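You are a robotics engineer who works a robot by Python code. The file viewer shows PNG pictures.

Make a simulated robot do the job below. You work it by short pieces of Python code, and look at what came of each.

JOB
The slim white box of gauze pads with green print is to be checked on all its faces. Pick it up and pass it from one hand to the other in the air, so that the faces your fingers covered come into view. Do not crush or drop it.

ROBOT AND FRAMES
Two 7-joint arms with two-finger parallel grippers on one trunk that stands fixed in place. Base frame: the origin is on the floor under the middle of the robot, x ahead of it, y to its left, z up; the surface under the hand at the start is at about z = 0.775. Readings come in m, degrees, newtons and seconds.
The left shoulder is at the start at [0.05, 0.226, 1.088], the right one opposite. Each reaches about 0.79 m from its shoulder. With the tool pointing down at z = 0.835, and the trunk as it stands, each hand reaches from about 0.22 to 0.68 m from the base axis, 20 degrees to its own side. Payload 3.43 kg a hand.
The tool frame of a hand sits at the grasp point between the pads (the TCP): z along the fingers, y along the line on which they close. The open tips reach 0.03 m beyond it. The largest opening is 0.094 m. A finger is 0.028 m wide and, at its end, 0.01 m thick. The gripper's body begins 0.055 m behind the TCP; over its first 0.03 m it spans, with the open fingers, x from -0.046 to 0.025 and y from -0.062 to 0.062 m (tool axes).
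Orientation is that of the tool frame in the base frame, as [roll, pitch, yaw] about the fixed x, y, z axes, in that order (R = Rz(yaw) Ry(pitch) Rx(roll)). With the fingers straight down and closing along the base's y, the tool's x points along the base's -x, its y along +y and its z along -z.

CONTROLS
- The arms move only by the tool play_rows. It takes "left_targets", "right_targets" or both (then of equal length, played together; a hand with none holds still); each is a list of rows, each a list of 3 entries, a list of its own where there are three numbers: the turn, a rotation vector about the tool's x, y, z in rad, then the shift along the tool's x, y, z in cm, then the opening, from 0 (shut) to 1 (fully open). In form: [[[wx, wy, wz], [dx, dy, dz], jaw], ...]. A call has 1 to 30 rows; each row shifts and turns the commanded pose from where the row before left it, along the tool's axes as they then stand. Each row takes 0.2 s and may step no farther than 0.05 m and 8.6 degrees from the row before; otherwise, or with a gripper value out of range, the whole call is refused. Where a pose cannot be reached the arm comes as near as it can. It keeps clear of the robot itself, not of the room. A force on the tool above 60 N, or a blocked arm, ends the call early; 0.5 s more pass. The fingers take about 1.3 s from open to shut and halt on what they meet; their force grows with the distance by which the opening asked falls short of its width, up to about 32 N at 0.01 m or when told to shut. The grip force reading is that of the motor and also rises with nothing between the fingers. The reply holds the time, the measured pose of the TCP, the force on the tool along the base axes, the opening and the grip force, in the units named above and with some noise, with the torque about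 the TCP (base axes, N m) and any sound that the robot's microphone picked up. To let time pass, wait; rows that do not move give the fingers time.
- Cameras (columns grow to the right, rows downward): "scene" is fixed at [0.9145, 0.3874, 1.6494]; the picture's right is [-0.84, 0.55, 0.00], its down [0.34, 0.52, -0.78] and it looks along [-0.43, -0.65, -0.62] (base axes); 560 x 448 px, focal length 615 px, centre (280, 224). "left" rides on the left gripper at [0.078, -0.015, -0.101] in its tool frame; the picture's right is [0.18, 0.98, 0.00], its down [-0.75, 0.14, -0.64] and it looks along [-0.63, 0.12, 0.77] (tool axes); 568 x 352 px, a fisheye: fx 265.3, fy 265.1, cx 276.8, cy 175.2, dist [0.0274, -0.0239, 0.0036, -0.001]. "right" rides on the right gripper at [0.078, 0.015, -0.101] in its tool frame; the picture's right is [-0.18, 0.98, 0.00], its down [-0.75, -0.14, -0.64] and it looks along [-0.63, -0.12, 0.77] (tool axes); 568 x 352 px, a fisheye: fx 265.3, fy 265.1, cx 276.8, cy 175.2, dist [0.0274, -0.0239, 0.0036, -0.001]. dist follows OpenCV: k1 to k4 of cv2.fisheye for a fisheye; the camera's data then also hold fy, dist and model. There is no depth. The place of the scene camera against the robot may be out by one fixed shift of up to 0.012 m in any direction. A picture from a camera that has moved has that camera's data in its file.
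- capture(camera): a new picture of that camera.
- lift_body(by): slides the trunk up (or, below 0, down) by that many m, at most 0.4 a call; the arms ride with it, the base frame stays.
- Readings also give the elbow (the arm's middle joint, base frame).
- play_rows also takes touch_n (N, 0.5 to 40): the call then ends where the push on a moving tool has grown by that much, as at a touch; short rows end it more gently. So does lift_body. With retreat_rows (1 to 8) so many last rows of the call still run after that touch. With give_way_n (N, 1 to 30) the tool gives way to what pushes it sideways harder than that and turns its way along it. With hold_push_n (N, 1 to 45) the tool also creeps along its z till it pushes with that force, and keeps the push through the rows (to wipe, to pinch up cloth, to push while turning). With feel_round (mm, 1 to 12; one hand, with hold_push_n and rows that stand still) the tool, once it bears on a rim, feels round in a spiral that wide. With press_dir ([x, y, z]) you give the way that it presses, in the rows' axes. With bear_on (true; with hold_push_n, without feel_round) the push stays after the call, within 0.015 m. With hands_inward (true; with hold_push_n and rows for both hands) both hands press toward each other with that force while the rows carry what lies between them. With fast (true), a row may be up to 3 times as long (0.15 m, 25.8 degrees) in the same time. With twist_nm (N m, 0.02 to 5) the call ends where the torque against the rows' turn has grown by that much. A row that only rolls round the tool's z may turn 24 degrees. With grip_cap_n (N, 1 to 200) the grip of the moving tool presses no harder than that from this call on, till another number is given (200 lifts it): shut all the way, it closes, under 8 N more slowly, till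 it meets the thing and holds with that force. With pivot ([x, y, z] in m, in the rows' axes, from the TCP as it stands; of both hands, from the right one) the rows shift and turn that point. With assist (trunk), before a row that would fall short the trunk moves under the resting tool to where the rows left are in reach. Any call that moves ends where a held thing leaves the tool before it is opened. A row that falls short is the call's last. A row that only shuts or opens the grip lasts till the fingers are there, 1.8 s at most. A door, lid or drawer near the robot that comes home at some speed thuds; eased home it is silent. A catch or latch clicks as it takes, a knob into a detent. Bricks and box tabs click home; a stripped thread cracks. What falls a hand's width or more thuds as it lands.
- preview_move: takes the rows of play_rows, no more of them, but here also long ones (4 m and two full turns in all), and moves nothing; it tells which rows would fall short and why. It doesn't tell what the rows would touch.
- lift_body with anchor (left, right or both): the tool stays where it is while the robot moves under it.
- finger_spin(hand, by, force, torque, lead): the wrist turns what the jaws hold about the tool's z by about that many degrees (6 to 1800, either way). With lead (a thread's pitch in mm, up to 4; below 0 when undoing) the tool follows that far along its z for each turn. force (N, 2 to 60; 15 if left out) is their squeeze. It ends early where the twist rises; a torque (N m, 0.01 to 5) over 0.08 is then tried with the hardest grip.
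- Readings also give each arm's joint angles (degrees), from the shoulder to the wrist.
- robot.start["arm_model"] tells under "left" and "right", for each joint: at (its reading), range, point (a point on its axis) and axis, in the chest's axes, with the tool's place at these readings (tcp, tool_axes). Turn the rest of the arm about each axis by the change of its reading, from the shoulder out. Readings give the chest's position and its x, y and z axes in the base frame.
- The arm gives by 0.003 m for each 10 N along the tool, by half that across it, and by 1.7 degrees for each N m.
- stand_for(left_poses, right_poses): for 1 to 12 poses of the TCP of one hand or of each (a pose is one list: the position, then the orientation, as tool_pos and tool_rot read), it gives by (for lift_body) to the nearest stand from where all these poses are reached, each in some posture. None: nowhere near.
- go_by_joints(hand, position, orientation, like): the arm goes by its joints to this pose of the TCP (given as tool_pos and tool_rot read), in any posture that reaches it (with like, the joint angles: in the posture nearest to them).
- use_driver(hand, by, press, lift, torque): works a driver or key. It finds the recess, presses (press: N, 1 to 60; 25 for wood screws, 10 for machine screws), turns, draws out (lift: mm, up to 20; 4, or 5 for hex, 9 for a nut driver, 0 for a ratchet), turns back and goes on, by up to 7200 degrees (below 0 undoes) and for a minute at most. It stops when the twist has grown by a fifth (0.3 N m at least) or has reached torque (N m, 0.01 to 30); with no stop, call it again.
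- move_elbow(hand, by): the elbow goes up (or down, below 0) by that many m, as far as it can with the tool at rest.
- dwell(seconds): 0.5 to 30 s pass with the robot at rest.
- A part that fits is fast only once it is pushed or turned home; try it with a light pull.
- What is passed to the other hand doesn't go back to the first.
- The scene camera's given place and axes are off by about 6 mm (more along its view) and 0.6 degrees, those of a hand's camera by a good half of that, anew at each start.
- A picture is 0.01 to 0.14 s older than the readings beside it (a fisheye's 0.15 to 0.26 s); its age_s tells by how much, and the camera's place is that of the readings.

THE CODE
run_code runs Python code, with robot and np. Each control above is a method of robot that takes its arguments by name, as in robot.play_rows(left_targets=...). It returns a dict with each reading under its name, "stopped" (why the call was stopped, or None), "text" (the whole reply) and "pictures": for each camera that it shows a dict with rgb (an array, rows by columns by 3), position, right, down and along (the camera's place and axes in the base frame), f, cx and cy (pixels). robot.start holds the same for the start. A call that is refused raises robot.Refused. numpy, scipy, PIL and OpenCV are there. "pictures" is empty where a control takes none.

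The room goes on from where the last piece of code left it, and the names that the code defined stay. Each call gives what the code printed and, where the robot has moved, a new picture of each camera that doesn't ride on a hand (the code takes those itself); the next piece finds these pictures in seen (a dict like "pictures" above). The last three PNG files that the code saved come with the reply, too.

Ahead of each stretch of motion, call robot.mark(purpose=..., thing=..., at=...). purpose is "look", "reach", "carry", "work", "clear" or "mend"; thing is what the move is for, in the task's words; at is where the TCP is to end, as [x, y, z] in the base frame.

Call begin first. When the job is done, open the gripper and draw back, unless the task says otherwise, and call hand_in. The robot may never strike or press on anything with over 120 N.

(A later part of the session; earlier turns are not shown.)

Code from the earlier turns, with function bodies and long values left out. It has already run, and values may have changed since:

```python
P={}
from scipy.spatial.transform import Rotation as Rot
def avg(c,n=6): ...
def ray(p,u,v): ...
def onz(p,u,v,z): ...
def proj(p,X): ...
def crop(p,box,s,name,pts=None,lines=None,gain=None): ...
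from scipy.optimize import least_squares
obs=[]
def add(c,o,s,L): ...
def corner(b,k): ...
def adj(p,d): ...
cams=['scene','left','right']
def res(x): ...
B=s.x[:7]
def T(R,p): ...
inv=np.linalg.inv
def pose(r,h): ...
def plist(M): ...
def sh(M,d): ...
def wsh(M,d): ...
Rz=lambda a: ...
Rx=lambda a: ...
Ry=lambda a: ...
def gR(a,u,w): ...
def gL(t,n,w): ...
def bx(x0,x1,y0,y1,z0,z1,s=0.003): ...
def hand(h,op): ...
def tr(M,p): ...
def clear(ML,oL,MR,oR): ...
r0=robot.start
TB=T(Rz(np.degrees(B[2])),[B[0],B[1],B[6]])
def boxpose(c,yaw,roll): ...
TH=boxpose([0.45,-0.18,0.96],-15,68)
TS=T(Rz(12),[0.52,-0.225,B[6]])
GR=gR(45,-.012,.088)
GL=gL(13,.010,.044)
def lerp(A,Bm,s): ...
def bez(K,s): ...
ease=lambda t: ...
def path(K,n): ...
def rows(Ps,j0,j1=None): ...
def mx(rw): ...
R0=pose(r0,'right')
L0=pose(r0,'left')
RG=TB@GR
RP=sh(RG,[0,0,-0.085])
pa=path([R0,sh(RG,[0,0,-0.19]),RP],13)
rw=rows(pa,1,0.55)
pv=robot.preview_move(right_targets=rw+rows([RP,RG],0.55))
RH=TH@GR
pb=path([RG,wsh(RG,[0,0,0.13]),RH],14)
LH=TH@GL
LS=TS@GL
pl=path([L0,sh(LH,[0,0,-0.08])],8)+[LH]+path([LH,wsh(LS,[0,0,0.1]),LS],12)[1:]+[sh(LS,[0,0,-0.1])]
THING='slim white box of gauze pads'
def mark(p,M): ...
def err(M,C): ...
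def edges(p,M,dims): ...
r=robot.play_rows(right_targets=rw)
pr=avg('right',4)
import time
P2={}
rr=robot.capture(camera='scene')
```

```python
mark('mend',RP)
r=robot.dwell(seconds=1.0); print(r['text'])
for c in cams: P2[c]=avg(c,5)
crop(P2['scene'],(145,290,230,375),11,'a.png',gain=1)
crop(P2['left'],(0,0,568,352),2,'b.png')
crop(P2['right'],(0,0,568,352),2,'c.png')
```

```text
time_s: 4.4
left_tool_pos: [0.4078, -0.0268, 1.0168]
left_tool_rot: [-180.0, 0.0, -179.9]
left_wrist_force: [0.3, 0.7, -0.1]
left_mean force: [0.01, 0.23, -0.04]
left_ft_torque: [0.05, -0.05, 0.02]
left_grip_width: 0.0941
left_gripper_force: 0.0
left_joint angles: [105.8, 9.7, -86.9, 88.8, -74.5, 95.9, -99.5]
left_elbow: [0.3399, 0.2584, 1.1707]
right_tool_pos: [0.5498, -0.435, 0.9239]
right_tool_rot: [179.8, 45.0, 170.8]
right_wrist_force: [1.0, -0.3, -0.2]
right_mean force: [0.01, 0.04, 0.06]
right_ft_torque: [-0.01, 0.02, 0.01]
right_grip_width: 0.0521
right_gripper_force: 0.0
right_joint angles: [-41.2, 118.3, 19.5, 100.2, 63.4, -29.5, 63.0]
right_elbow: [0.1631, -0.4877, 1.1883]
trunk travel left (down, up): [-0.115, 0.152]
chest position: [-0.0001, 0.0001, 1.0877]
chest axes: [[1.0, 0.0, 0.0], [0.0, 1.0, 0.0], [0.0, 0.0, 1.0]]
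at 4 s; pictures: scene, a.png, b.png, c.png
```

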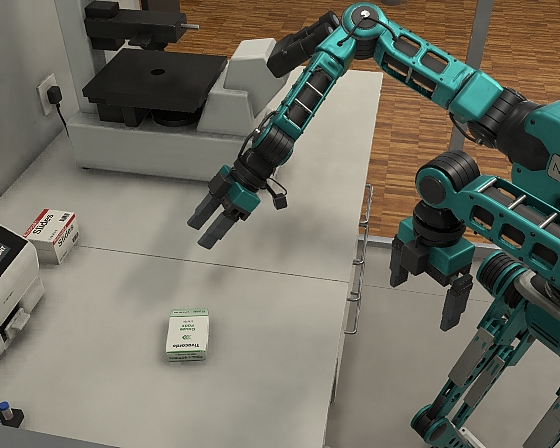

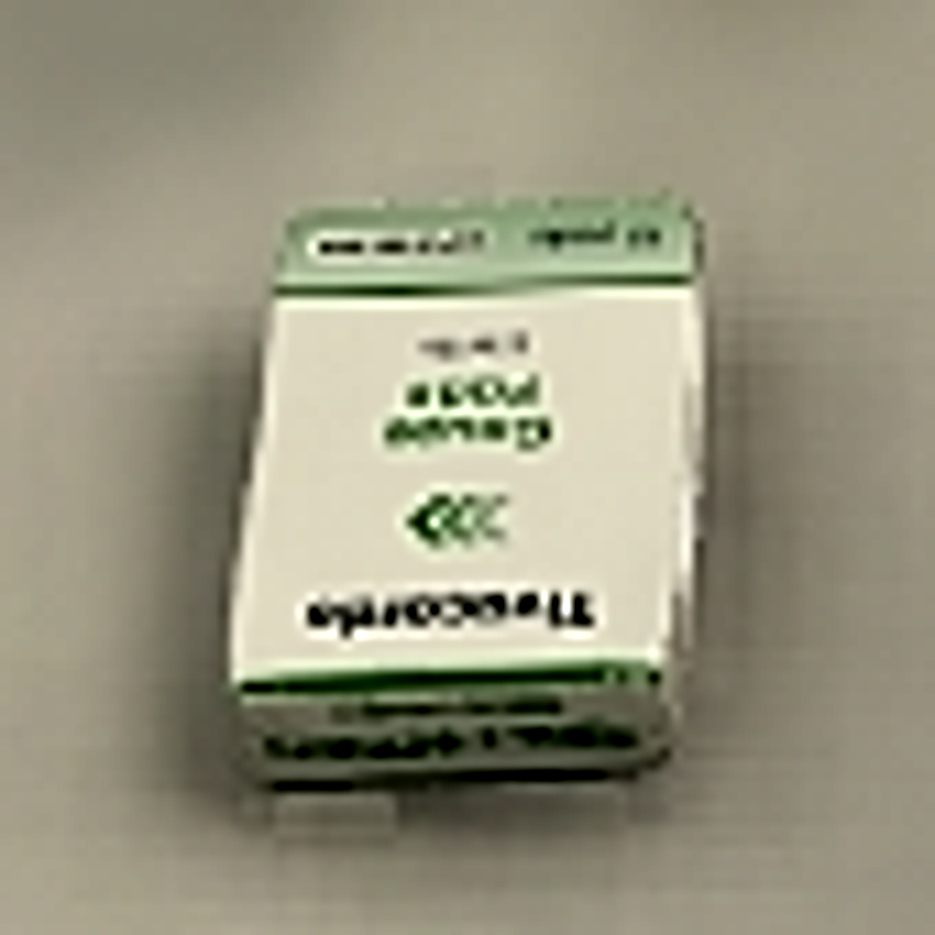

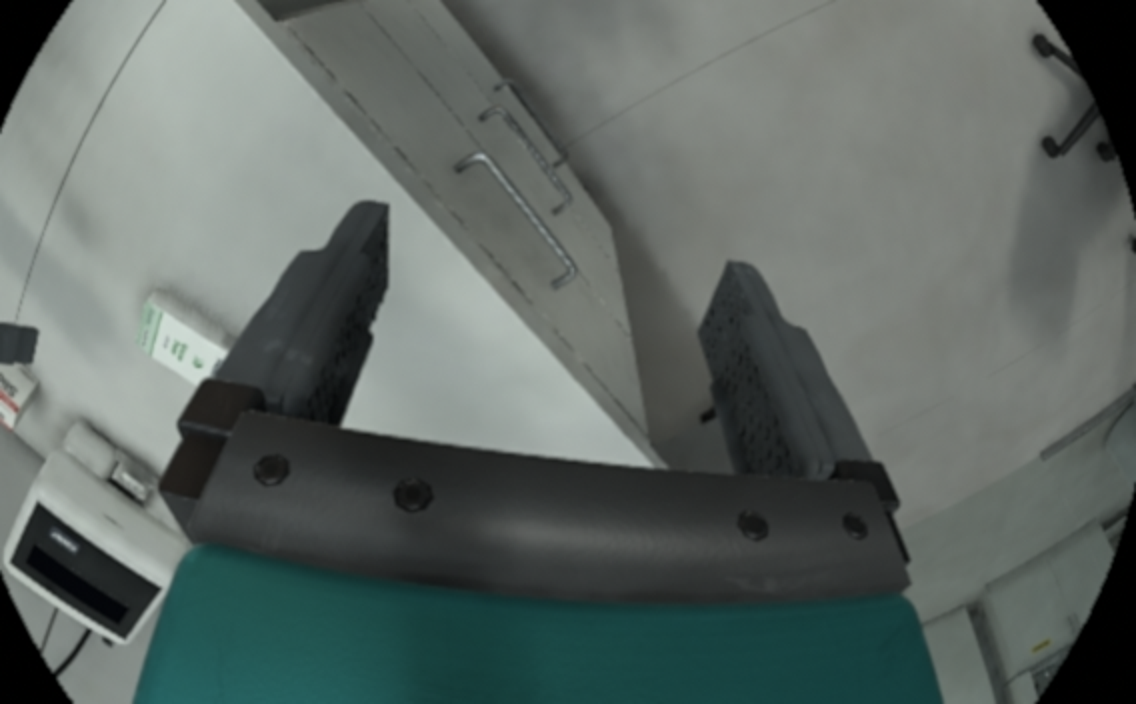

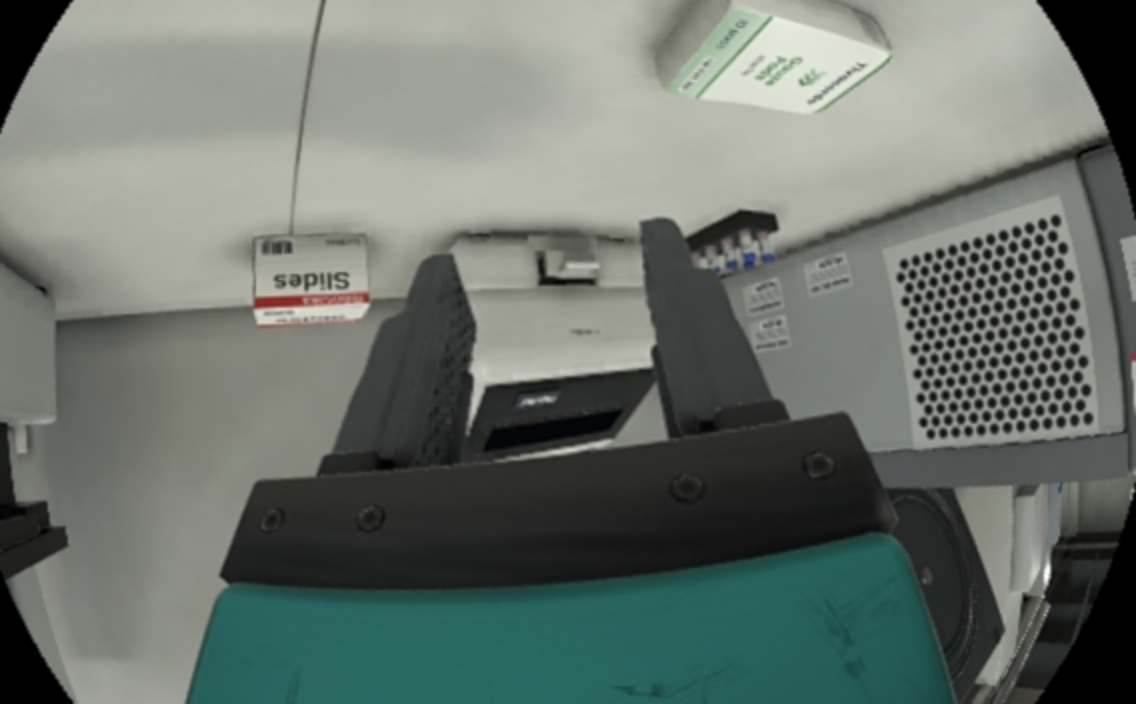

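```python
crop(P2['right'],(320,0,460,70),9,'a.png',gain=1)
crop(P2['left'],(55,135,125,205),12,'b.png',gain=1)
```

```text
at 4 s; pictures: a.png, b.png
```

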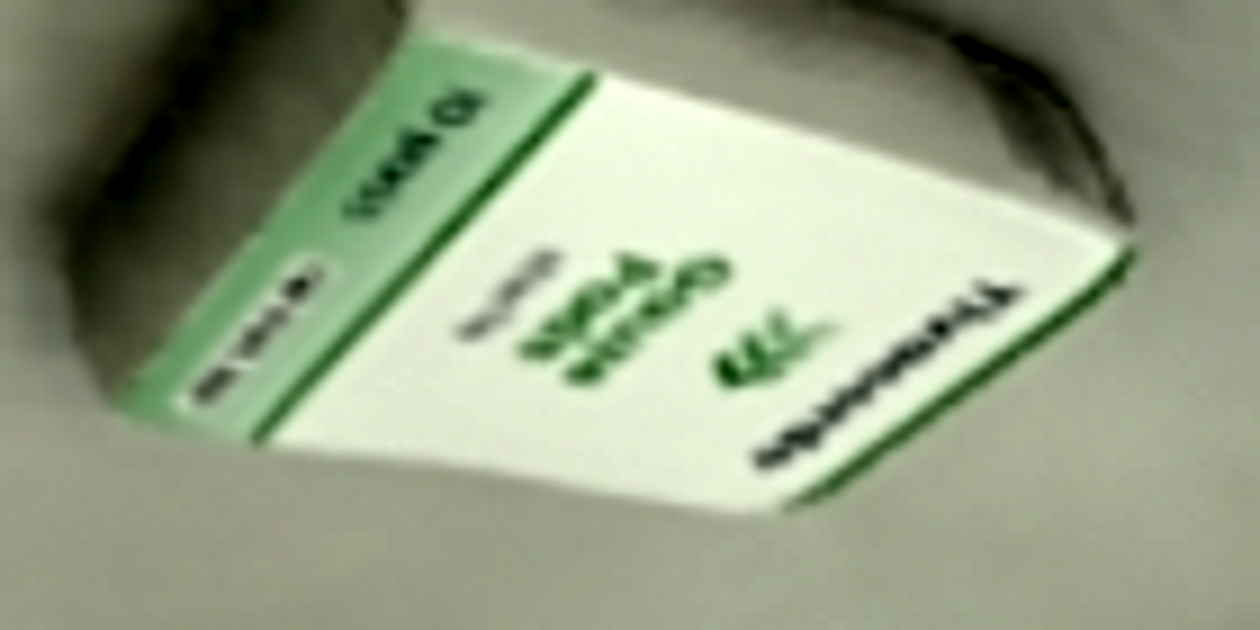

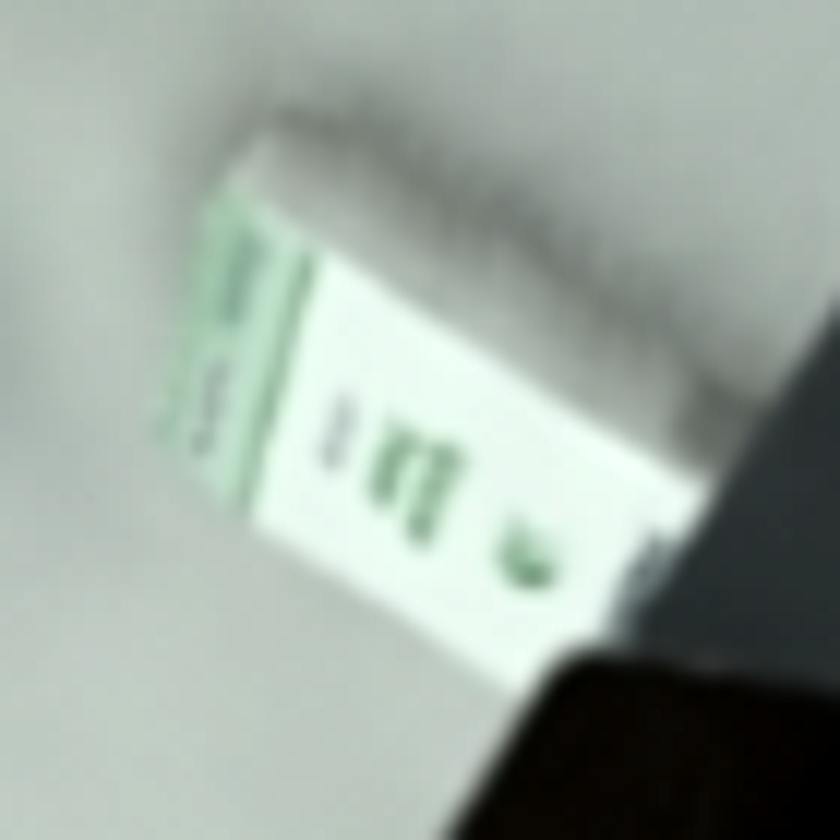

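```python
obs1=list(obs); obs=[]
add('scene',(145,290),11,[((1,-1,0),(283,208)),((-1,-1,0),(697,196)),((1,-1,1),(228,695)),((-1,-1,1),(668,675)),((1,1,1),(252,793)),((-1,1,1),(675,775))])
add('right',(320,0),9,[((1,-1,0),(105,410)),((-1,-1,0),(418,20)),((1,-1,1),(790,520)),((-1,-1,1),(1148,243)),((1,1,0),(62,250)),((-1,1,1),(1055,80))])
add('left',(55,135),12,[((-1,-1,0),(222,182)),((1,-1,0),(155,455)),((-1,1,0),(282,112))])
obs2=list(obs)
def adjc(p,d):
    A=np.c_[p['right'],p['down'],p['along']]; return adj(p,np.r_[A@d[:3],A@d[3:]])
def ck(M,dims,k): return tr(M,np.array([[k[0]*dims[0]/2,k[1]*dims[1]/2,k[2]*dims[2]]]))[0]
def lying(x):
    R=Rz(np.degrees(x[27]))@Rx(-90); return T(R,np.array([x[25],x[26],x[6]+x[4]/2])-R@np.array([0,0,x[5]/2]))
sg=np.r_[[0.007]*3,[0.007]*3,[0.0025]*3,[0.004]*3,[0.0025]*3,[0.004]*3]
def res2(x):
    d={c:x[7+6*i:13+6*i] for i,c in enumerate(cams)}
    r=[(proj(adjc(P[c],d[c]),corner(x,k))[0]-q)/0.6 for c,k,q in obs1]
    r+=[(proj(adjc(P2[c],d[c]),ck(lying(x),x[3:6],k))[0]-q)/0.6 for c,k,q in obs2]
    return np.r_[np.concatenate(r),x[7:25]/sg,(x[6]-0.775)/0.004]
s=least_squares(res2,np.r_[B,np.zeros(18),0.66,-0.31,-0.5]); X=s.x
print(X[:7].round(4),X[25:27].round(4),np.degrees(X[27]),s.cost,X[7:25].round(4)); sd=np.sqrt(np.diag(np.linalg.inv(s.jac.T@s.jac))); print(sd[:7].round(4),sd[25:].round(4))
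TL=lying(X); D=X[3:6]; dc={c:X[7+6*i:13+6*i] for i,c in enumerate(cams)}
crop(P2['right'],(320,0,460,70),9,'a.png',gain=1,lines=edges(adjc(P2['right'],dc['right']),TL,D))
Rc=adjc(P2['right'],dc['right'])
for nm,q in dict(rack=(745,212),cent1=(1105,142),cent2=(790,250),an1=(460,238),an2=(640,240)).items(): print(nm,onz(Rc,q[0]/2,q[1]/2,0.775).round(3))
Sc=adjc(P2['scene'],dc['scene'])
for nm,q in dict(e1=(325,440),e2=(350,282),rack=(20,425)).items(): print(nm,onz(Sc,*q,0.775).round(3))
```

```text
[ 0.6241 -0.4479 -0.1637  0.0692  0.0234  0.1031  0.7747] [ 0.6624 -0.3329] -30.723237632351996 22.84853317083792 [-0.0098  0.0054  0.0021 -0.0067 -0.0044  0.0078  0.0003  0.0004 -0.0008
  0.0018 -0.0004 -0.001  -0.0004 -0.0002 -0.0023  0.0033  0.     -0.0002]
[0.0023 0.0027 0.0127 0.0006 0.0005 0.0007 0.0022] [0.0024 0.0022 0.0052]
rack [ 0.973 -0.33   0.775]
cent1 [0.866 0.091 0.775]
cent2 [ 1.193 -0.248  0.775]
an1 [ 0.872 -0.606  0.775]
an2 [ 1.007 -0.449  0.775]
e1 [ 0.578 -0.029  0.775]
e2 [ 0.327 -0.284  0.775]
rack [ 0.97  -0.321  0.775]
at 4 s; pictures: a.png
```

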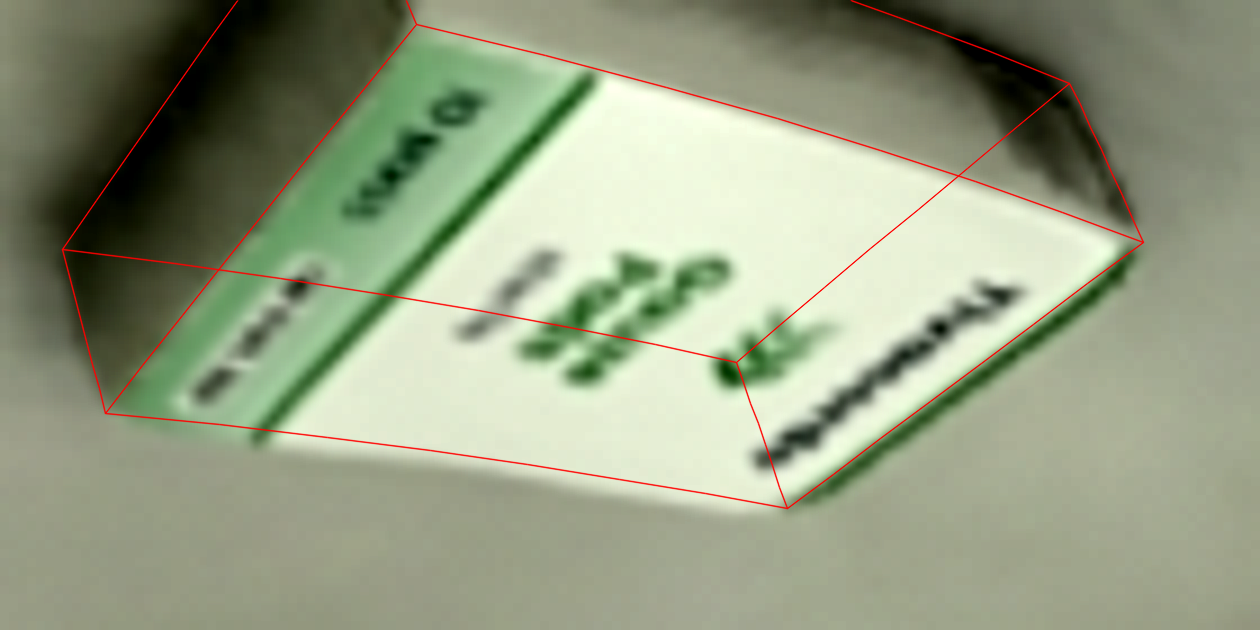

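```python
def gS(phi,n,w):
    f=np.radians(phi); z=np.array([0,np.cos(f),np.sin(f)]); x=np.array([0,np.sin(f),-np.cos(f)]); return T(np.c_[x,np.cross(z,x),z],[0,n,w])
def wd(M,h,dz=0): return round(float(np.linalg.norm(sh(M,[0,0,-0.19])[:3,3]-[0.05,0.2256 if h=='left' else -0.2256,1.0877+dz])),3)
for phi in(30,35,40,45,50):
    dep=0.03*np.cos(np.radians(phi))+0.014*np.sin(np.radians(phi))
    G=gS(phi,D[1]/2-dep-0.003,0.026); M=TL@G
    low={k:round(tr(M,v)[:,2].min()-X[6],3) for k,v in hand('right',.094).items()}
    print(phi,np.round(plist(M),3),[wd(M,'right',d) for d in(0,-.05,-.08,-.11)],low,robot.stand_for(right_poses=[plist(M)])['text'])
GR=gS(42,D[1]/2-0.0317-0.003,0.026); GL=gR(52,-.008,.090)
print(clear(GL,.055,GR,.069),clear(GL,.023,GR,.094))
TH=boxpose([0.52,-0.20,0.92],-25,-48); TS=T(Rz(3),[0.55,-0.205,X[6]])
for M,h in((TH@GR,'right'),(TH@GL,'left'),(TS@GL,'left')): print(h,np.round(plist(M),3),M[:3,2].round(2),wd(M,h,-.08))
```

```text
30 [   0.649   -0.355    0.811 -180.      30.    -120.723] [0.6, 0.593, 0.591, 0.59] {'fing': np.float64(0.003), 'body': np.float64(0.07), 'cam': np.float64(0.061)} by: None
35 [   0.649   -0.355    0.81  -180.      35.    -120.723] [0.6, 0.592, 0.589, 0.588] {'fing': np.float64(0.003), 'body': np.float64(0.065), 'cam': np.float64(0.049)} by: None
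40 [   0.649   -0.355    0.81  -180.      40.    -120.723] [0.601, 0.592, 0.588, 0.586] {'fing': np.float64(0.003), 'body': np.float64(0.06), 'cam': np.float64(0.036)} by: None
45 [   0.649   -0.355    0.809 -180.      45.    -120.723] [0.602, 0.592, 0.588, 0.585] {'fing': np.float64(0.003), 'body': np.float64(0.054), 'cam': np.float64(0.024)} by: None
50 [   0.649   -0.355    0.808 -180.      50.    -120.723] [0.604, 0.593, 0.589, 0.585] {'fing': np.float64(0.003), 'body': np.float64(0.048), 'cam': np.float64(0.01)} by: None
{'Lfing-Rfing': 0.029} {'Lfing-Rfing': 0.032}
right [   0.505   -0.231    0.92   180.      84.    -115.   ] [ 0.42  0.9  -0.1 ] 0.421
left [ 5.25000e-01 -1.71000e-01  9.46000e-01 -1.25357e+02  2.43280e+01
 -1.74860e+02] [ 0.31 -0.79 -0.53] 0.485
left [   0.542   -0.205    0.865  180.      38.    -177.   ] [ 0.61  0.03 -0.79] 0.576
at 4 s; pictures: scene
```

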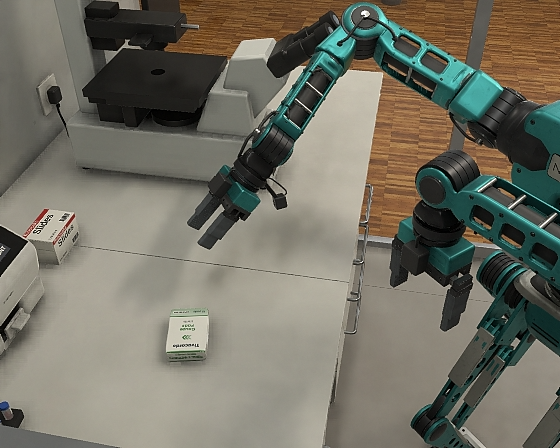

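```python
AM=robot.start['arm_model']
def fk(h,q,chest=np.array([0,0,1.0877])):
    m=AM[h]; M=np.eye(4); pts=[]
    for i in range(7):
        a=np.array(m['axis'][i]); a=a/np.linalg.norm(a); p=np.array(m['point'][i])
        pts.append(tr(M,p[None])[0]+chest)
        R=Rot.from_rotvec(a*np.radians(q[i]-m['at'][i])).as_matrix(); M=M@T(R,p-R@p)
    return T(np.eye(3),chest)@M@T(np.array(m['tool_axes']).T,m['tcp']),np.array(pts)
q=np.array(r['right_joint angles']); M,pts=fk('right',q); print(err(M,pose(r,'right')))
for e in(2,5,10,15,20,25,30,40,60):
    q2=q.copy(); q2[3]=e; _,pts=fk('right',q2); print(e,np.linalg.norm(pts[5]-pts[1]).round(4))
M=TL@GR
print(robot.preview_move(right_targets=rows(path([RP,M],4),1))['text'])
for d in(0.005,0.01,0.02,0.03,0.04):
    M2=wsh(M,[-d*.91,d*.41,0]); print(d,wd(M2,'right',-.115),robot.stand_for(right_poses=[plist(M2)])['text'])
```

```text
(array([-0.9, -1. , -0.6]), array([0.04, 0.02, 0.04]))
2 0.5984
5 0.599
10 0.599
15 0.5979
20 0.5957
25 0.5923
30 0.5878
40 0.5754
60 0.5377
right hand would fall short: row 3, 4 (row 3: joint 1, 2 at its end (1 is at the shoulder); short by 0.032 m and 12.0 degrees; the last pose is in reach with the trunk moved by -0.05 m; with assist the robot looks for a place from which the rows are in reach)
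0.005 0.581 by: None
0.01 0.576 by: None
0.02 0.566 by: -0.1
0.03 0.556 by: -0.1
0.04 0.546 by: -0.1
at 4 s; pictures: scene
```

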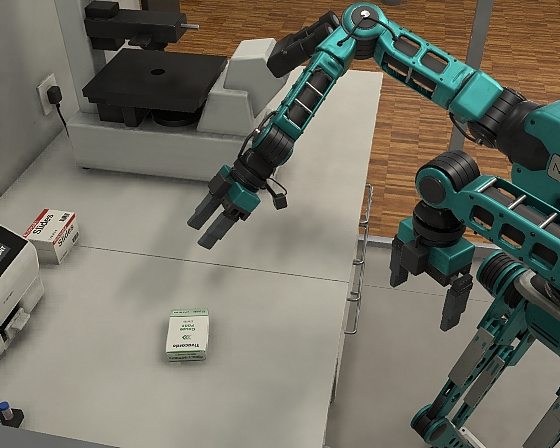

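```python
# microscope eyepieces from its centre plane
a=onz(Sc,272,190,0.775); b=onz(Sc,283,155,0.785); c_=onz(Sc,80,168,0.775)
ax=(c_-a); ax[2]=0; ax/=np.linalg.norm(ax); nn=np.array([-ax[1],ax[0],0]); mid=(a+b)/2; print(a,b,ax,nn)
def onplane(p,u,v,o,n):
    w=ray(p,u,v); return p['position']+w*((o-p['position'])@n)/(w@n)
eyes=np.array([onplane(Sc,328,32,mid+nn*.032,nn),onplane(Sc,332,19,mid-nn*.032,nn),onplane(Sc,277,65,mid+nn*.032,nn),onplane(Sc,268,56,mid+nn*.05,nn)]); print(eyes.round(3))
def ik(h,M,q0,chest=np.array([0,0,1.0877]),fix=None):
    rg=np.array(AM[h]['range'])
    def f(q):
        E=inv(M)@fk(h,q,chest)[0]
        r=np.r_[E[:3,3]*1000,np.degrees(Rot.from_matrix(E[:3,:3]).as_rotvec())*3,(q-q0)*0.003]
        return r if fix is None else np.r_[r,(q[fix[0]]-fix[1])]
    s=least_squares(f,np.clip(q0,rg[:,0]+1,rg[:,1]-1),bounds=(rg[:,0],rg[:,1])); return s.x,np.abs(s.fun[:6]).max()
RG=TL@GR; RP2=sh(RG,[0,0,-0.075]); RU=wsh(RP2,[0,0,0.10]); print(np.round(plist(RU),3),wd(RU,'right'))
sol={}
for j3 in(-140,-125,-110,-95,-80,-60,-40):
    qt,e=ik('right',RU,np.array([90,40,j3,35,0,-60,60.]),fix=(2,j3)); sol[j3]=qt
    F=[fk('right',q+(qt-q)*t) for t in np.linspace(0,1,21)]
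    tp=np.array([f[0][:3,3] for f in F]); dl=tp[-1]-tp[0]
    tt=np.clip((tp-tp[0])@dl/(dl@dl),0,1); dev=np.linalg.norm(tp-tp[0]-tt[:,None]*dl,axis=1).max()
    arm=np.vstack([np.vstack([np.linspace(f[1][3],f[1][5],8),np.linspace(f[1][5],f[0][:3,3],5)]) for f in F])
    print(qt.round(0),round(e,2),'dev',dev.round(3),'z',tp[:,2].min().round(3),tp[:,2].max().round(3),'ymin',tp[:,1].min().round(3),'xmax',tp[:,0].max().round(3),'eye',np.linalg.norm(arm[:,None]-eyes,axis=2).min().round(3))
```

```text
[ 0.28747359 -0.63661684  0.775     ] [ 0.18852652 -0.7382498   0.785     ] [ 0.70795746 -0.70625508  0.        ] [0.70625508 0.70795746 0.        ]
[[ 0.179 -0.583  1.159]
 [ 0.134 -0.629  1.162]
 [ 0.254 -0.659  1.078]
 [ 0.278 -0.657  1.105]]
[   0.624   -0.398    0.965 -180.      42.    -120.723] 0.582
[ 107.   41. -140.   35.   -8.   72.   95.] 0.0 dev 0.217 z 0.821 0.965 ymin -0.644 xmax 0.624 eye 0.066
[ 103.   44. -125.   35.  158.  -73.  -81.] 0.0 dev 0.276 z 0.738 0.965 ymin -0.644 xmax 0.624 eye 0.064
[  99.   45. -110.   35.  146.  -75.  -77.] 0.0 dev 0.269 z 0.764 0.965 ymin -0.651 xmax 0.624 eye 0.062
[ 94.  46. -95.  35. 134. -78. -75.] 0.0 dev 0.265 z 0.788 0.965 ymin -0.66 xmax 0.624 eye 0.06
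[ 89.  46. -80.  35. 122. -81. -72.] 0.0 dev 0.264 z 0.809 0.965 ymin -0.668 xmax 0.624 eye 0.06
[ 82.  44. -60.  35. 106. -85. -70.] 0.0 dev 0.266 z 0.835 0.965 ymin -0.679 xmax 0.624 eye 0.06
[ 77.  41. -40.  35.  90. -90. -70.] 0.0 dev 0.274 z 0.856 0.978 ymin -0.692 xmax 0.624 eye 0.058
at 4 s; pictures: none, as the robot has not moved
```

```python
def jac(h,q,ch):
    M0=fk(h,q,ch)[0]; J=np.zeros((6,7))
    for i in range(7):
        d=q.copy(); d[i]+=0.01; M1=fk(h,d,ch)[0]
        J[:,i]=np.r_[M1[:3,3]-M0[:3,3],Rot.from_matrix(M1[:3,:3]@M0[:3,:3].T).as_rotvec()]/0.01
    return M0,J
def track(h,q,Ps,dz=0,sub=3):
    ch=np.array([0,0,1.0877+dz]); q=np.array(q,float); out=[q.copy()]
    for A,Bm in zip(Ps[:-1],Ps[1:]):
        for k in range(1,sub+1):
            Mt=lerp(A,Bm,k/sub)
            for it in range(2):
                M0,J=jac(h,q,ch); e=np.r_[Mt[:3,3]-M0[:3,3],Rot.from_matrix(Mt[:3,:3]@M0[:3,:3].T).as_rotvec()]
                q=q+np.linalg.pinv(J)@e
        out.append(q.copy())
    return np.array(out)
Q=track('right',r0['right_joint angles'],pa); print(Q[-1].round(1),q)
def armpts(f): return np.vstack([np.linspace(f[1][1],f[1][3],8),np.linspace(f[1][3],f[1][5],14),np.linspace(f[1][5],f[0][:3,3],6)])
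print('first move eye dist',[np.linalg.norm(armpts(fk('right',x))[:,None]-eyes,axis=2).min().round(3) for x in Q])
mic=np.vstack([np.linspace(eyes[0],eyes[2],6),np.linspace(eyes[1],eyes[2]-nn*.064,6)])
def ev(qt,q0=q,n=13):
    F=[fk('right',q0+(qt-q0)*t) for t in np.linspace(0,1,n)]
    tp=np.array([f[0][:3,3] for f in F]); dl=tp[-1]-tp[0]
    tt=np.clip((tp-tp[0])@dl/(dl@dl),0,1); dev=np.linalg.norm(tp-tp[0]-tt[:,None]*dl,axis=1)
    ey=np.array([np.linalg.norm(armpts(f)[:,None]-mic,axis=2).min() for f in F])
    return F,tp,dev,ey
for off in([-.06,0.0,0],[-.10,0.0,0],[-.10,0.05,0],[-.14,0.03,0],[-.14,0.08,0],[-.18,0.08,0]):
    Mt=wsh(RU,off)
    for j1 in(35,50,65,80):
        qt,e=ik('right',Mt,np.array([j1,55,-60,80,90,-70,-50.]),fix=(0,j1))
        F,tp,dev,ey=ev(qt)
        print(off,qt.round(0),round(e,1),'dev',dev.max().round(3),'z',tp[:,2].min().round(3),tp[:,2].max().round(3),'ymin',tp[:,1].min().round(3),'eye',ey.min().round(3),'elb',F[-1][1][3].round(2))
```

```text
[-41.5 118.8  19.3 100.   63.1 -29.2  63.6] [-41.2 118.3  19.5 100.2  63.4 -29.5  63. ]
first move eye dist [np.float64(0.161), np.float64(0.159), np.float64(0.154), np.float64(0.146), np.float64(0.135), np.float64(0.124), np.float64(0.113), np.float64(0.104), np.float64(0.1), np.float64(0.098), np.float64(0.098), np.float64(0.099), np.float64(0.1), np.float64(0.1)]
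[-0.06, 0.0, 0] [  52.   40.    0.   67.   70. -104.  -58.] 4.6 dev 0.219 z 0.913 0.987 ymin -0.634 eye 0.067 elb [ 0.25 -0.42  0.96]
[-0.06, 0.0, 0] [  54.   39.   -0.   64.   68. -106.  -60.] 1.1 dev 0.228 z 0.911 0.991 ymin -0.643 eye 0.066 elb [ 0.25 -0.42  0.96]
[-0.06, 0.0, 0] [ 65.  57. -41.  63. 101. -86. -58.] 0.0 dev 0.207 z 0.897 0.965 ymin -0.623 eye 0.063 elb [ 0.22 -0.47  1.03]
[-0.06, 0.0, 0] [ 80.  62. -69.  63. 117. -77. -61.] 0.0 dev 0.208 z 0.878 0.965 ymin -0.62 eye 0.061 elb [ 0.21 -0.49  1.07]
[-0.1, 0.0, 0] [  44.   46.   -0.   77.   80. -103.  -53.] 2.3 dev 0.184 z 0.924 0.975 ymin -0.599 eye 0.072 elb [ 0.21 -0.45  0.95]
[-0.1, 0.0, 0] [ 50.  59. -22.  76.  97. -90. -53.] 0.0 dev 0.176 z 0.921 0.965 ymin -0.592 eye 0.067 elb [ 0.19 -0.48  1.  ]
[-0.1, 0.0, 0] [ 65.  68. -51.  76. 112. -79. -56.] 0.0 dev 0.178 z 0.91 0.965 ymin -0.591 eye 0.064 elb [ 0.17 -0.5   1.05]
[-0.1, 0.0, 0] [ 80.  71. -73.  76. 120. -73. -59.] 0.0 dev 0.185 z 0.898 0.965 ymin -0.595 eye 0.061 elb [ 0.17 -0.51  1.07]
[-0.1, 0.05, 0] [  42.   42.   -0.   85.   77. -103.  -46.] 1.5 dev 0.162 z 0.916 0.964 ymin -0.576 eye 0.076 elb [ 0.22 -0.43  0.93]
[-0.1, 0.05, 0] [ 50.  59. -27.  84.  97. -85. -45.] 0.0 dev 0.15 z 0.915 0.965 ymin -0.565 eye 0.073 elb [ 0.19 -0.48  1.  ]
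[-0.1, 0.05, 0] [ 65.  67. -52.  84. 110. -74. -48.] 0.0 dev 0.153 z 0.908 0.965 ymin -0.566 eye 0.069 elb [ 0.17 -0.5   1.04]
[-0.1, 0.05, 0] [ 80.  70. -73.  84. 117. -68. -50.] 0.0 dev 0.16 z 0.899 0.965 ymin -0.57 eye 0.067 elb [ 0.17 -0.5   1.07]
[-0.14, 0.03, 0] [ 35.  58.  -6.  91.  93. -93. -44.] 0.0 dev 0.135 z 0.925 0.965 ymin -0.546 eye 0.076 elb [ 0.16 -0.48  0.96]
[-0.14, 0.03, 0] [ 50.  74. -37.  91. 110. -75. -48.] 0.0 dev 0.134 z 0.925 0.965 ymin -0.544 eye 0.071 elb [ 0.13 -0.51  1.04]
[-0.14, 0.03, 0] [ 65.  77. -57.  91. 116. -71. -50.] 0.0 dev 0.145 z 0.922 0.965 ymin -0.552 eye 0.068 elb [ 0.13 -0.52  1.06]
[-0.14, 0.03, 0] [ 80.  79. -75.  91. 120. -67. -52.] 0.0 dev 0.155 z 0.915 0.965 ymin -0.559 eye 0.066 elb [ 0.13 -0.52  1.08]
[-0.14, 0.08, 0] [ 35.  51.  -4.  98.  87. -94. -37.] 0.0 dev 0.12 z 0.92 0.965 ymin -0.53 eye 0.079 elb [ 0.18 -0.46  0.94]
[-0.14, 0.08, 0] [ 50.  71. -37.  98. 105. -73. -39.] 0.0 dev 0.116 z 0.923 0.965 ymin -0.525 eye 0.076 elb [ 0.15 -0.51  1.03]
[-0.14, 0.08, 0] [ 65.  75. -57.  98. 111. -67. -41.] 0.0 dev 0.124 z 0.919 0.965 ymin -0.532 eye 0.074 elb [ 0.14 -0.51  1.06]
[-0.14, 0.08, 0] [ 80.  76. -75.  98. 116. -63. -43.] 0.0 dev 0.134 z 0.914 0.965 ymin -0.54 eye 0.073 elb [ 0.14 -0.52  1.08]
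[-0.18, 0.08, 0] [ 35.  77. -24. 107. 108. -70. -38.] 0.0 dev 0.091 z 0.925 0.965 ymin -0.494 eye 0.081 elb [ 0.11 -0.52  1.04]
[-0.18, 0.08, 0] [ 50.  81. -43. 107. 113. -65. -40.] 0.0 dev 0.102 z 0.925 0.965 ymin -0.502 eye 0.079 elb [ 0.1  -0.52  1.06]
[-0.18, 0.08, 0] [ 65.  83. -59. 107. 115. -63. -41.] 0.0 dev 0.114 z 0.925 0.965 ymin -0.513 eye 0.078 elb [ 0.1  -0.53  1.07]
[-0.18, 0.08, 0] [ 80.  84. -76. 107. 117. -61. -42.] 0.0 dev 0.126 z 0.925 0.965 ymin -0.523 eye 0.075 elb [ 0.1  -0.53  1.08]
at 4 s; pictures: none, as the robot has not moved
```

```python
DZ=-0.11; CH=np.array([0,0,1.0877+DZ])
# microscope hull points
head=[onplane(Sc,256,118,mid+nn*.045,nn),onplane(Sc,285,88,mid+nn*.0,nn),onplane(Sc,268,56,mid+nn*.05,nn)]
basept=onplane(Sc,257,139,a,nn); print(np.round(head,3),basept.round(3))
body=np.vstack([np.linspace(head[0],head[1],6),np.linspace(head[1],head[2],4),np.linspace(a,basept,5),np.linspace(basept,basept+ax*.4,20),np.linspace(basept,basept-nn*.14,8)])
Rc0=adjc(P['right'],dc['right']); print('base corner from right cam',onz(Rc0,229/2,183/2,0.78).round(3),onz(Rc0,140/2,290/2,basept[2]).round(3))
qa=q.copy()
for i in range(1,12):
    d=DZ*i/11; qa=track('right',qa,[RP,RP],dz=d)[-1]; f=fk('right',qa,np.array([0,0,1.0877+d]))
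    print(round(d,2),qa.round(0),f[1][3].round(3),np.linalg.norm(armpts(f)[:,None]-mic,axis=2).min().round(3))
def ev(qt,q0,n=17):
    F=[fk('right',q0+(qt-q0)*t,CH) for t in np.linspace(0,1,n)]
    tp=np.array([f[0][:3,3] for f in F]); dl=tp[-1]-tp[0]
    tt=np.clip((tp-tp[0])@dl/(dl@dl),0,1); dev=np.linalg.norm(tp-tp[0]-tt[:,None]*dl,axis=1)
    ey=np.array([np.linalg.norm(armpts(f)[:,None]-mic,axis=2).min() for f in F])
    bd=np.array([np.linalg.norm(armpts(f)[:,None]-body,axis=2).min() for f in F])
    return F,tp,dev,ey,bd
for off in([-.10,0.03,.04],[-.14,0.03,.04],[-.14,0.07,.04],[-.17,0.05,.04]):
    Mt=wsh(RP2,off)
    for j1 in(50,65,80):
        qt,e=ik('right',Mt,np.array([j1,55,-60,80,90,-70,-50.]),CH,fix=(0,j1))
        F,tp,dev,ey,bd=ev(qt,qa)
        Q=track('right',qt,path([Mt,RP2],8)+[RG],dz=DZ)
        print(off,qt.round(0),round(e,1),'dev',dev.max().round(3),'z',tp[:,2].min().round(3),tp[:,2].max().round(3),'ymin',tp[:,1].min().round(3),'eye',ey.min().round(3),'body',bd.min().round(3),'elb',F[-1][1][3].round(2),'->',Q[-1].round(0))
```

```text
[[ 0.297 -0.683  0.952]
 [ 0.224 -0.674  1.01 ]
 [ 0.278 -0.657  1.105]] [ 0.31  -0.66   0.913]
base corner from right cam [ 0.29  -0.638  0.78 ] [ 0.304 -0.643  0.913]
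-0.01 [-40. 119.  19. 100.  66. -30.  61.] [ 0.162 -0.489  1.183] 0.099
-0.02 [-38. 119.  19. 100.  68. -31.  59.] [ 0.159 -0.488  1.177] 0.099
-0.03 [-36. 119.  18. 100.  70. -31.  57.] [ 0.156 -0.488  1.171] 0.099
-0.04 [-35. 119.  18. 100.  73. -32.  55.] [ 0.153 -0.487  1.164] 0.099
-0.05 [-33. 120.  18. 100.  75. -33.  53.] [ 0.15  -0.487  1.157] 0.1
-0.06 [-32. 120.  18. 100.  77. -34.  51.] [ 0.148 -0.486  1.151] 0.102
-0.07 [-30. 120.  18. 100.  79. -35.  50.] [ 0.145 -0.486  1.143] 0.104
-0.08 [-29. 120.  18.  99.  81. -36.  48.] [ 0.143 -0.485  1.136] 0.106
-0.09 [-28. 120.  19.  99.  83. -37.  46.] [ 0.141 -0.485  1.129] 0.109
-0.1 [-27. 120.  19.  99.  85. -38.  45.] [ 0.139 -0.484  1.121] 0.113
-0.11 [-26. 121.  20.  98.  86. -40.  43.] [ 0.137 -0.484  1.114] 0.117
[-0.1, 0.03, 0.04] [  52.   42.   -0.   80.   77. -110.  -46.] 0.4 dev 0.154 z 0.872 0.944 ymin -0.565 eye 0.116 body 0.124 elb [ 0.24 -0.43  0.85] -> [ 70.  29. -14.  32.  64. -91. -72.]
[-0.1, 0.03, 0.04] [ 65.  64. -40.  80. 105. -86. -46.] 0.0 dev 0.147 z 0.87 0.936 ymin -0.556 eye 0.113 body 0.123 elb [ 0.19 -0.49  0.93] -> [ 75.  36. -47.  32.  94. -82. -71.]
[-0.1, 0.03, 0.04] [ 80.  69. -63.  80. 115. -79. -49.] 0.0 dev 0.155 z 0.861 0.934 ymin -0.561 eye 0.11 body 0.118 elb [ 0.18 -0.5   0.96] -> [ 80.  39. -66.  32. 110. -78. -72.]
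[-0.14, 0.03, 0.04] [ 50.  67. -23.  90. 104. -89. -42.] 0.0 dev 0.121 z 0.884 0.933 ymin -0.526 eye 0.115 body 0.138 elb [ 0.16 -0.5   0.91] -> [ 73.  34. -37.  32.  85. -85. -71.]
[-0.14, 0.03, 0.04] [ 65.  74. -46.  90. 113. -80. -45.] 0.0 dev 0.13 z 0.881 0.933 ymin -0.533 eye 0.113 body 0.134 elb [ 0.14 -0.51  0.95] -> [ 77.  37. -53.  32.  99. -81. -71.]
[-0.14, 0.03, 0.04] [ 80.  77. -65.  90. 118. -76. -47.] 0.0 dev 0.142 z 0.874 0.934 ymin -0.541 eye 0.111 body 0.128 elb [ 0.14 -0.52  0.97] -> [ 81.  39. -68.  32. 112. -77. -72.]
[-0.14, 0.07, 0.04] [ 50.  64. -23.  96. 101. -87. -35.] 0.0 dev 0.109 z 0.88 0.93 ymin -0.512 eye 0.116 body 0.149 elb [ 0.17 -0.5   0.9 ] -> [ 73.  34. -36.  32.  84. -85. -71.]
[-0.14, 0.07, 0.04] [ 65.  72. -46.  96. 110. -77. -38.] 0.0 dev 0.117 z 0.878 0.931 ymin -0.518 eye 0.115 body 0.145 elb [ 0.15 -0.51  0.95] -> [ 77.  37. -52.  32.  99. -81. -71.]
[-0.14, 0.07, 0.04] [ 80.  75. -65.  96. 115. -72. -40.] 0.0 dev 0.127 z 0.873 0.932 ymin -0.526 eye 0.113 body 0.141 elb [ 0.15 -0.51  0.97] -> [ 81.  39. -68.  32. 112. -77. -72.]
[-0.17, 0.05, 0.04] [ 50.  77. -30. 100. 112. -79. -39.] 0.0 dev 0.101 z 0.89 0.929 ymin -0.5 eye 0.115 body 0.153 elb [ 0.12 -0.52  0.94] -> [ 75.  35. -43.  32.  90. -83. -71.]
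[-0.17, 0.05, 0.04] [ 65.  81. -49. 100. 116. -75. -41.] 0.0 dev 0.114 z 0.887 0.931 ymin -0.51 eye 0.114 body 0.148 elb [ 0.11 -0.52  0.96] -> [ 77.  37. -55.  32. 101. -80. -71.]
[-0.17, 0.05, 0.04] [ 80.  82. -66. 100. 119. -72. -43.] 0.0 dev 0.126 z 0.882 0.933 ymin -0.521 eye 0.112 body 0.143 elb [ 0.11 -0.52  0.98] -> [ 81.  39. -69.  32. 113. -77. -72.]
at 4 s; pictures: none, as the robot has not moved
```

```python
mark('mend',RP)
r=robot.lift_body(by=-0.105,anchor='right'); print(r['text']); print(err(pose(r,'right'),RP))
CH=np.array(r['chest position']); DZ=CH[2]-1.0877; qa=np.array(r['right_joint angles'])
HR=np.vstack(list(hand('right',.052).values()))[::7]
for off,j1 in(([-.14,0.06,.05],62),([-.15,0.06,.05],62),([-.15,0.06,.06],65)):
    Mt=wsh(RP2,off); qt,e=ik('right',Mt,np.array([j1,55,-60,80,90,-70,-50.]),CH,fix=(0,j1))
    F,tp,dev,ey,bd=ev(qt,qa)
    print(np.round(plist(Mt),3),qt.round(0),'dev',dev.max().round(3),'z',tp[:,2].min().round(3),'eye',ey.min().round(3),'body',bd.min().round(3),'low',min(tr(f[0],HR)[:,2].min() for f in F).round(3))
print(tp.round(3))
```

```text
time_s: 6.7
left_tool_pos: [0.4077, -0.0279, 0.9108]
left_tool_rot: [-180.0, 0.0, -179.9]
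left_wrist_force: [0.6, 0.4, 0.0]
left_ft_torque: [0.0, -0.01, -0.01]
left_grip_width: 0.0941
left_gripper_force: 0.2
left_joint angles: [105.7, 9.7, -87.0, 89.0, -74.5, 95.8, -99.5]
left_elbow: [0.3389, 0.2565, 1.0653]
right_tool_pos: [0.5498, -0.4349, 0.9244]
right_tool_rot: [179.8, 45.0, 170.8]
right_wrist_force: [-0.1, 0.2, -0.6]
right_ft_torque: [-0.02, -0.02, 0.03]
right_grip_width: 0.0521
right_gripper_force: 0.1
right_joint angles: [-25.9, 120.6, 18.8, 98.7, 86.0, -38.7, 43.8]
right_elbow: [0.1385, -0.4854, 1.1187]
trunk travel left (down, up): [-0.01, 0.257]
chest position: [0.0001, 0.0003, 0.9841]
chest axes: [[1.0, 0.0, 0.0], [0.0, 1.0, 0.0], [0.0, 0.0, 1.0]]
(array([ 0.7,  0.1, -1. ]), array([-0.09, -0.  ,  0.11]))
[   0.484   -0.338    0.915 -180.      42.    -120.723] [ 62.  72. -41.  94. 110. -80. -39.] dev 0.116 z 0.887 eye 0.112 body 0.143 low 0.853
[   0.474   -0.338    0.915 -180.      42.    -120.723] [ 62.  74. -42.  96. 111. -78. -39.] dev 0.113 z 0.89 eye 0.112 body 0.146 low 0.856
[   0.474   -0.338    0.925 -180.      42.    -120.723] [ 65.  74. -44.  96. 112. -79. -38.] dev 0.114 z 0.895 eye 0.111 body 0.144 low 0.861
[[ 0.55  -0.435  0.926]
 [ 0.535 -0.461  0.933]
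 [ 0.519 -0.482  0.935]
 [ 0.505 -0.498  0.935]
 [ 0.492 -0.509  0.931]
 [ 0.481 -0.515  0.926]
 [ 0.472 -0.516  0.919]
 [ 0.466 -0.512  0.912]
 [ 0.463 -0.503  0.906]
 [ 0.462 -0.491  0.9  ]
 [ 0.463 -0.475  0.897]
 [ 0.465 -0.456  0.895]
 [ 0.467 -0.435  0.896]
 [ 0.47  -0.412  0.9  ]
 [ 0.472 -0.388  0.906]
 [ 0.474 -0.363  0.915]
 [ 0.474 -0.338  0.925]]
at 7 s; pictures: scene
```

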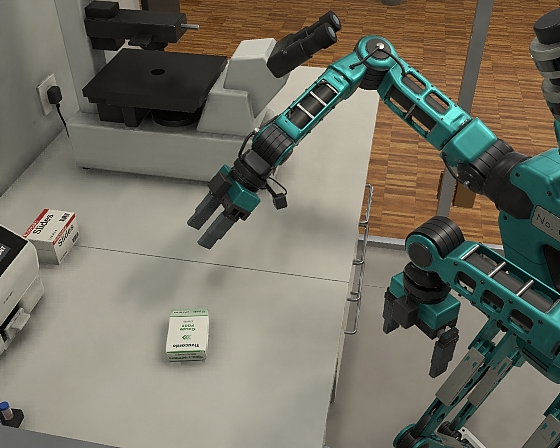

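```python
Mt=wsh(RP2,[-.14,0.06,.05]); qt,e=ik('right',Mt,np.array([62,55,-60,80,90,-70,-50.]),CH,fix=(0,62))
mark('mend',Mt); pl_=plist(Mt)
try:
    r=robot.go_by_joints(hand='right',position=pl_[:3],orientation=pl_[3:],like=[float(v) for v in qt]); print(r['text']); print(err(pose(r,'right'),Mt))
    pb=path([Mt,sh(RG,[0,0,-0.11]),RP2],9); rw=rows(pb,np.clip(np.linspace(0.62,1.15,9),0,1)); print(mx(rw))
    print(robot.preview_move(right_targets=rw+rows(path([RP2,RG],5),1)+rows([RG,wsh(RG,[0,0,0.04])],1))['text'])
except robot.Refused as ex: print('refused',ex)
```

```text
time_s: 10.2
left_tool_pos: [0.4077, -0.0279, 0.9112]
left_tool_rot: [-180.0, 0.0, -179.9]
left_wrist_force: [0.0, -0.2, -0.2]
left_ft_torque: [0.01, 0.0, 0.01]
left_grip_width: 0.0941
left_gripper_force: 0.0
left_joint angles: [105.9, 9.6, -86.9, 88.8, -74.4, 96.0, -99.5]
left_elbow: [0.3394, 0.258, 1.0648]
right_tool_pos: [0.4843, -0.338, 0.9164]
right_tool_rot: [-179.8, 41.9, -120.4]
right_wrist_force: [0.4, 0.4, 0.4]
right_ft_torque: [0.02, 0.01, 0.02]
right_grip_width: 0.0521
right_gripper_force: 0.0
right_joint angles: [61.2, 70.9, -39.2, 93.9, 108.8, -81.2, -38.7]
right_elbow: [0.1542, -0.5071, 0.9421]
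trunk travel left (down, up): [-0.01, 0.257]
chest position: [0.0005, 0.0008, 0.9809]
chest axes: [[1.0, 0.0, 0.0], [0.0, 1.0, 0.0], [0.0, 0.0, 1.0]]
(array([-1. , -0.5, -0.7]), array([-0.02,  0.1 , -0.24]))
(np.float64(0.0), np.float64(3.4))
every row is in reach
at 10 s; pictures: scene
```

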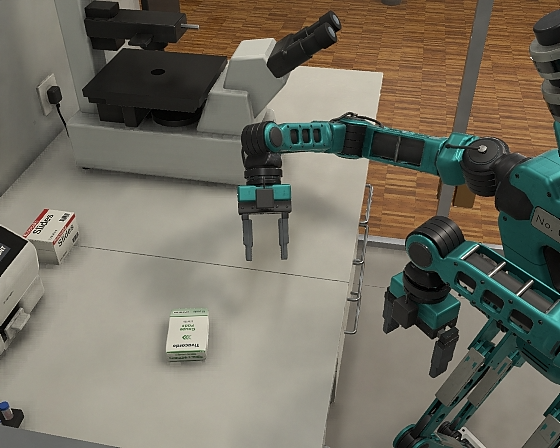

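```python
mark('reach',RG)
r=robot.play_rows(right_targets=rw); print(r['text']); print(err(pose(r,'right'),RP2))
P3={c:avg(c,4) for c in cams}
crop(P3['right'],(0,0,568,352),2,'a.png')
crop(P3['right'],(150,0,400,190),5,'b.png',lines=edges(adjc(P3['right'],dc['right']),TL,D))
```

```text
time_s: 12.4
left_tool_pos: [0.4077, -0.028, 0.911]
left_tool_rot: [-180.0, 0.0, -179.9]
left_wrist_force: [-0.4, 0.3, -0.3]
left_ft_torque: [0.02, -0.01, 0.0]
left_grip_width: 0.0941
left_gripper_force: 0.1
left_joint angles: [105.9, 9.6, -86.9, 88.8, -74.4, 96.0, -99.5]
left_elbow: [0.3394, 0.258, 1.0648]
right_tool_pos: [0.6236, -0.3986, 0.8658]
right_tool_rot: [-179.7, 42.2, -120.5]
right_wrist_force: [0.9, -0.7, 0.2]
right_ft_torque: [0.03, -0.03, 0.0]
right_grip_width: 0.0939
right_gripper_force: 0.0
right_joint angles: [79.0, 41.8, -44.7, 34.6, 93.6, -89.6, -69.8]
right_elbow: [0.2861, -0.4152, 0.9524]
right joints allow a turn about the tool's z of: [240.0, -100.0]
trunk travel left (down, up): [-0.01, 0.257]
chest position: [0.0005, 0.0008, 0.9809]
chest axes: [[1.0, 0.0, 0.0], [0.0, 1.0, 0.0], [0.0, 0.0, 1.0]]
(array([ 0. , -0.2, -0.9]), array([ 0.15, -0.2 , -0.17]))
at 12 s; pictures: scene, a.png, b.png
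```

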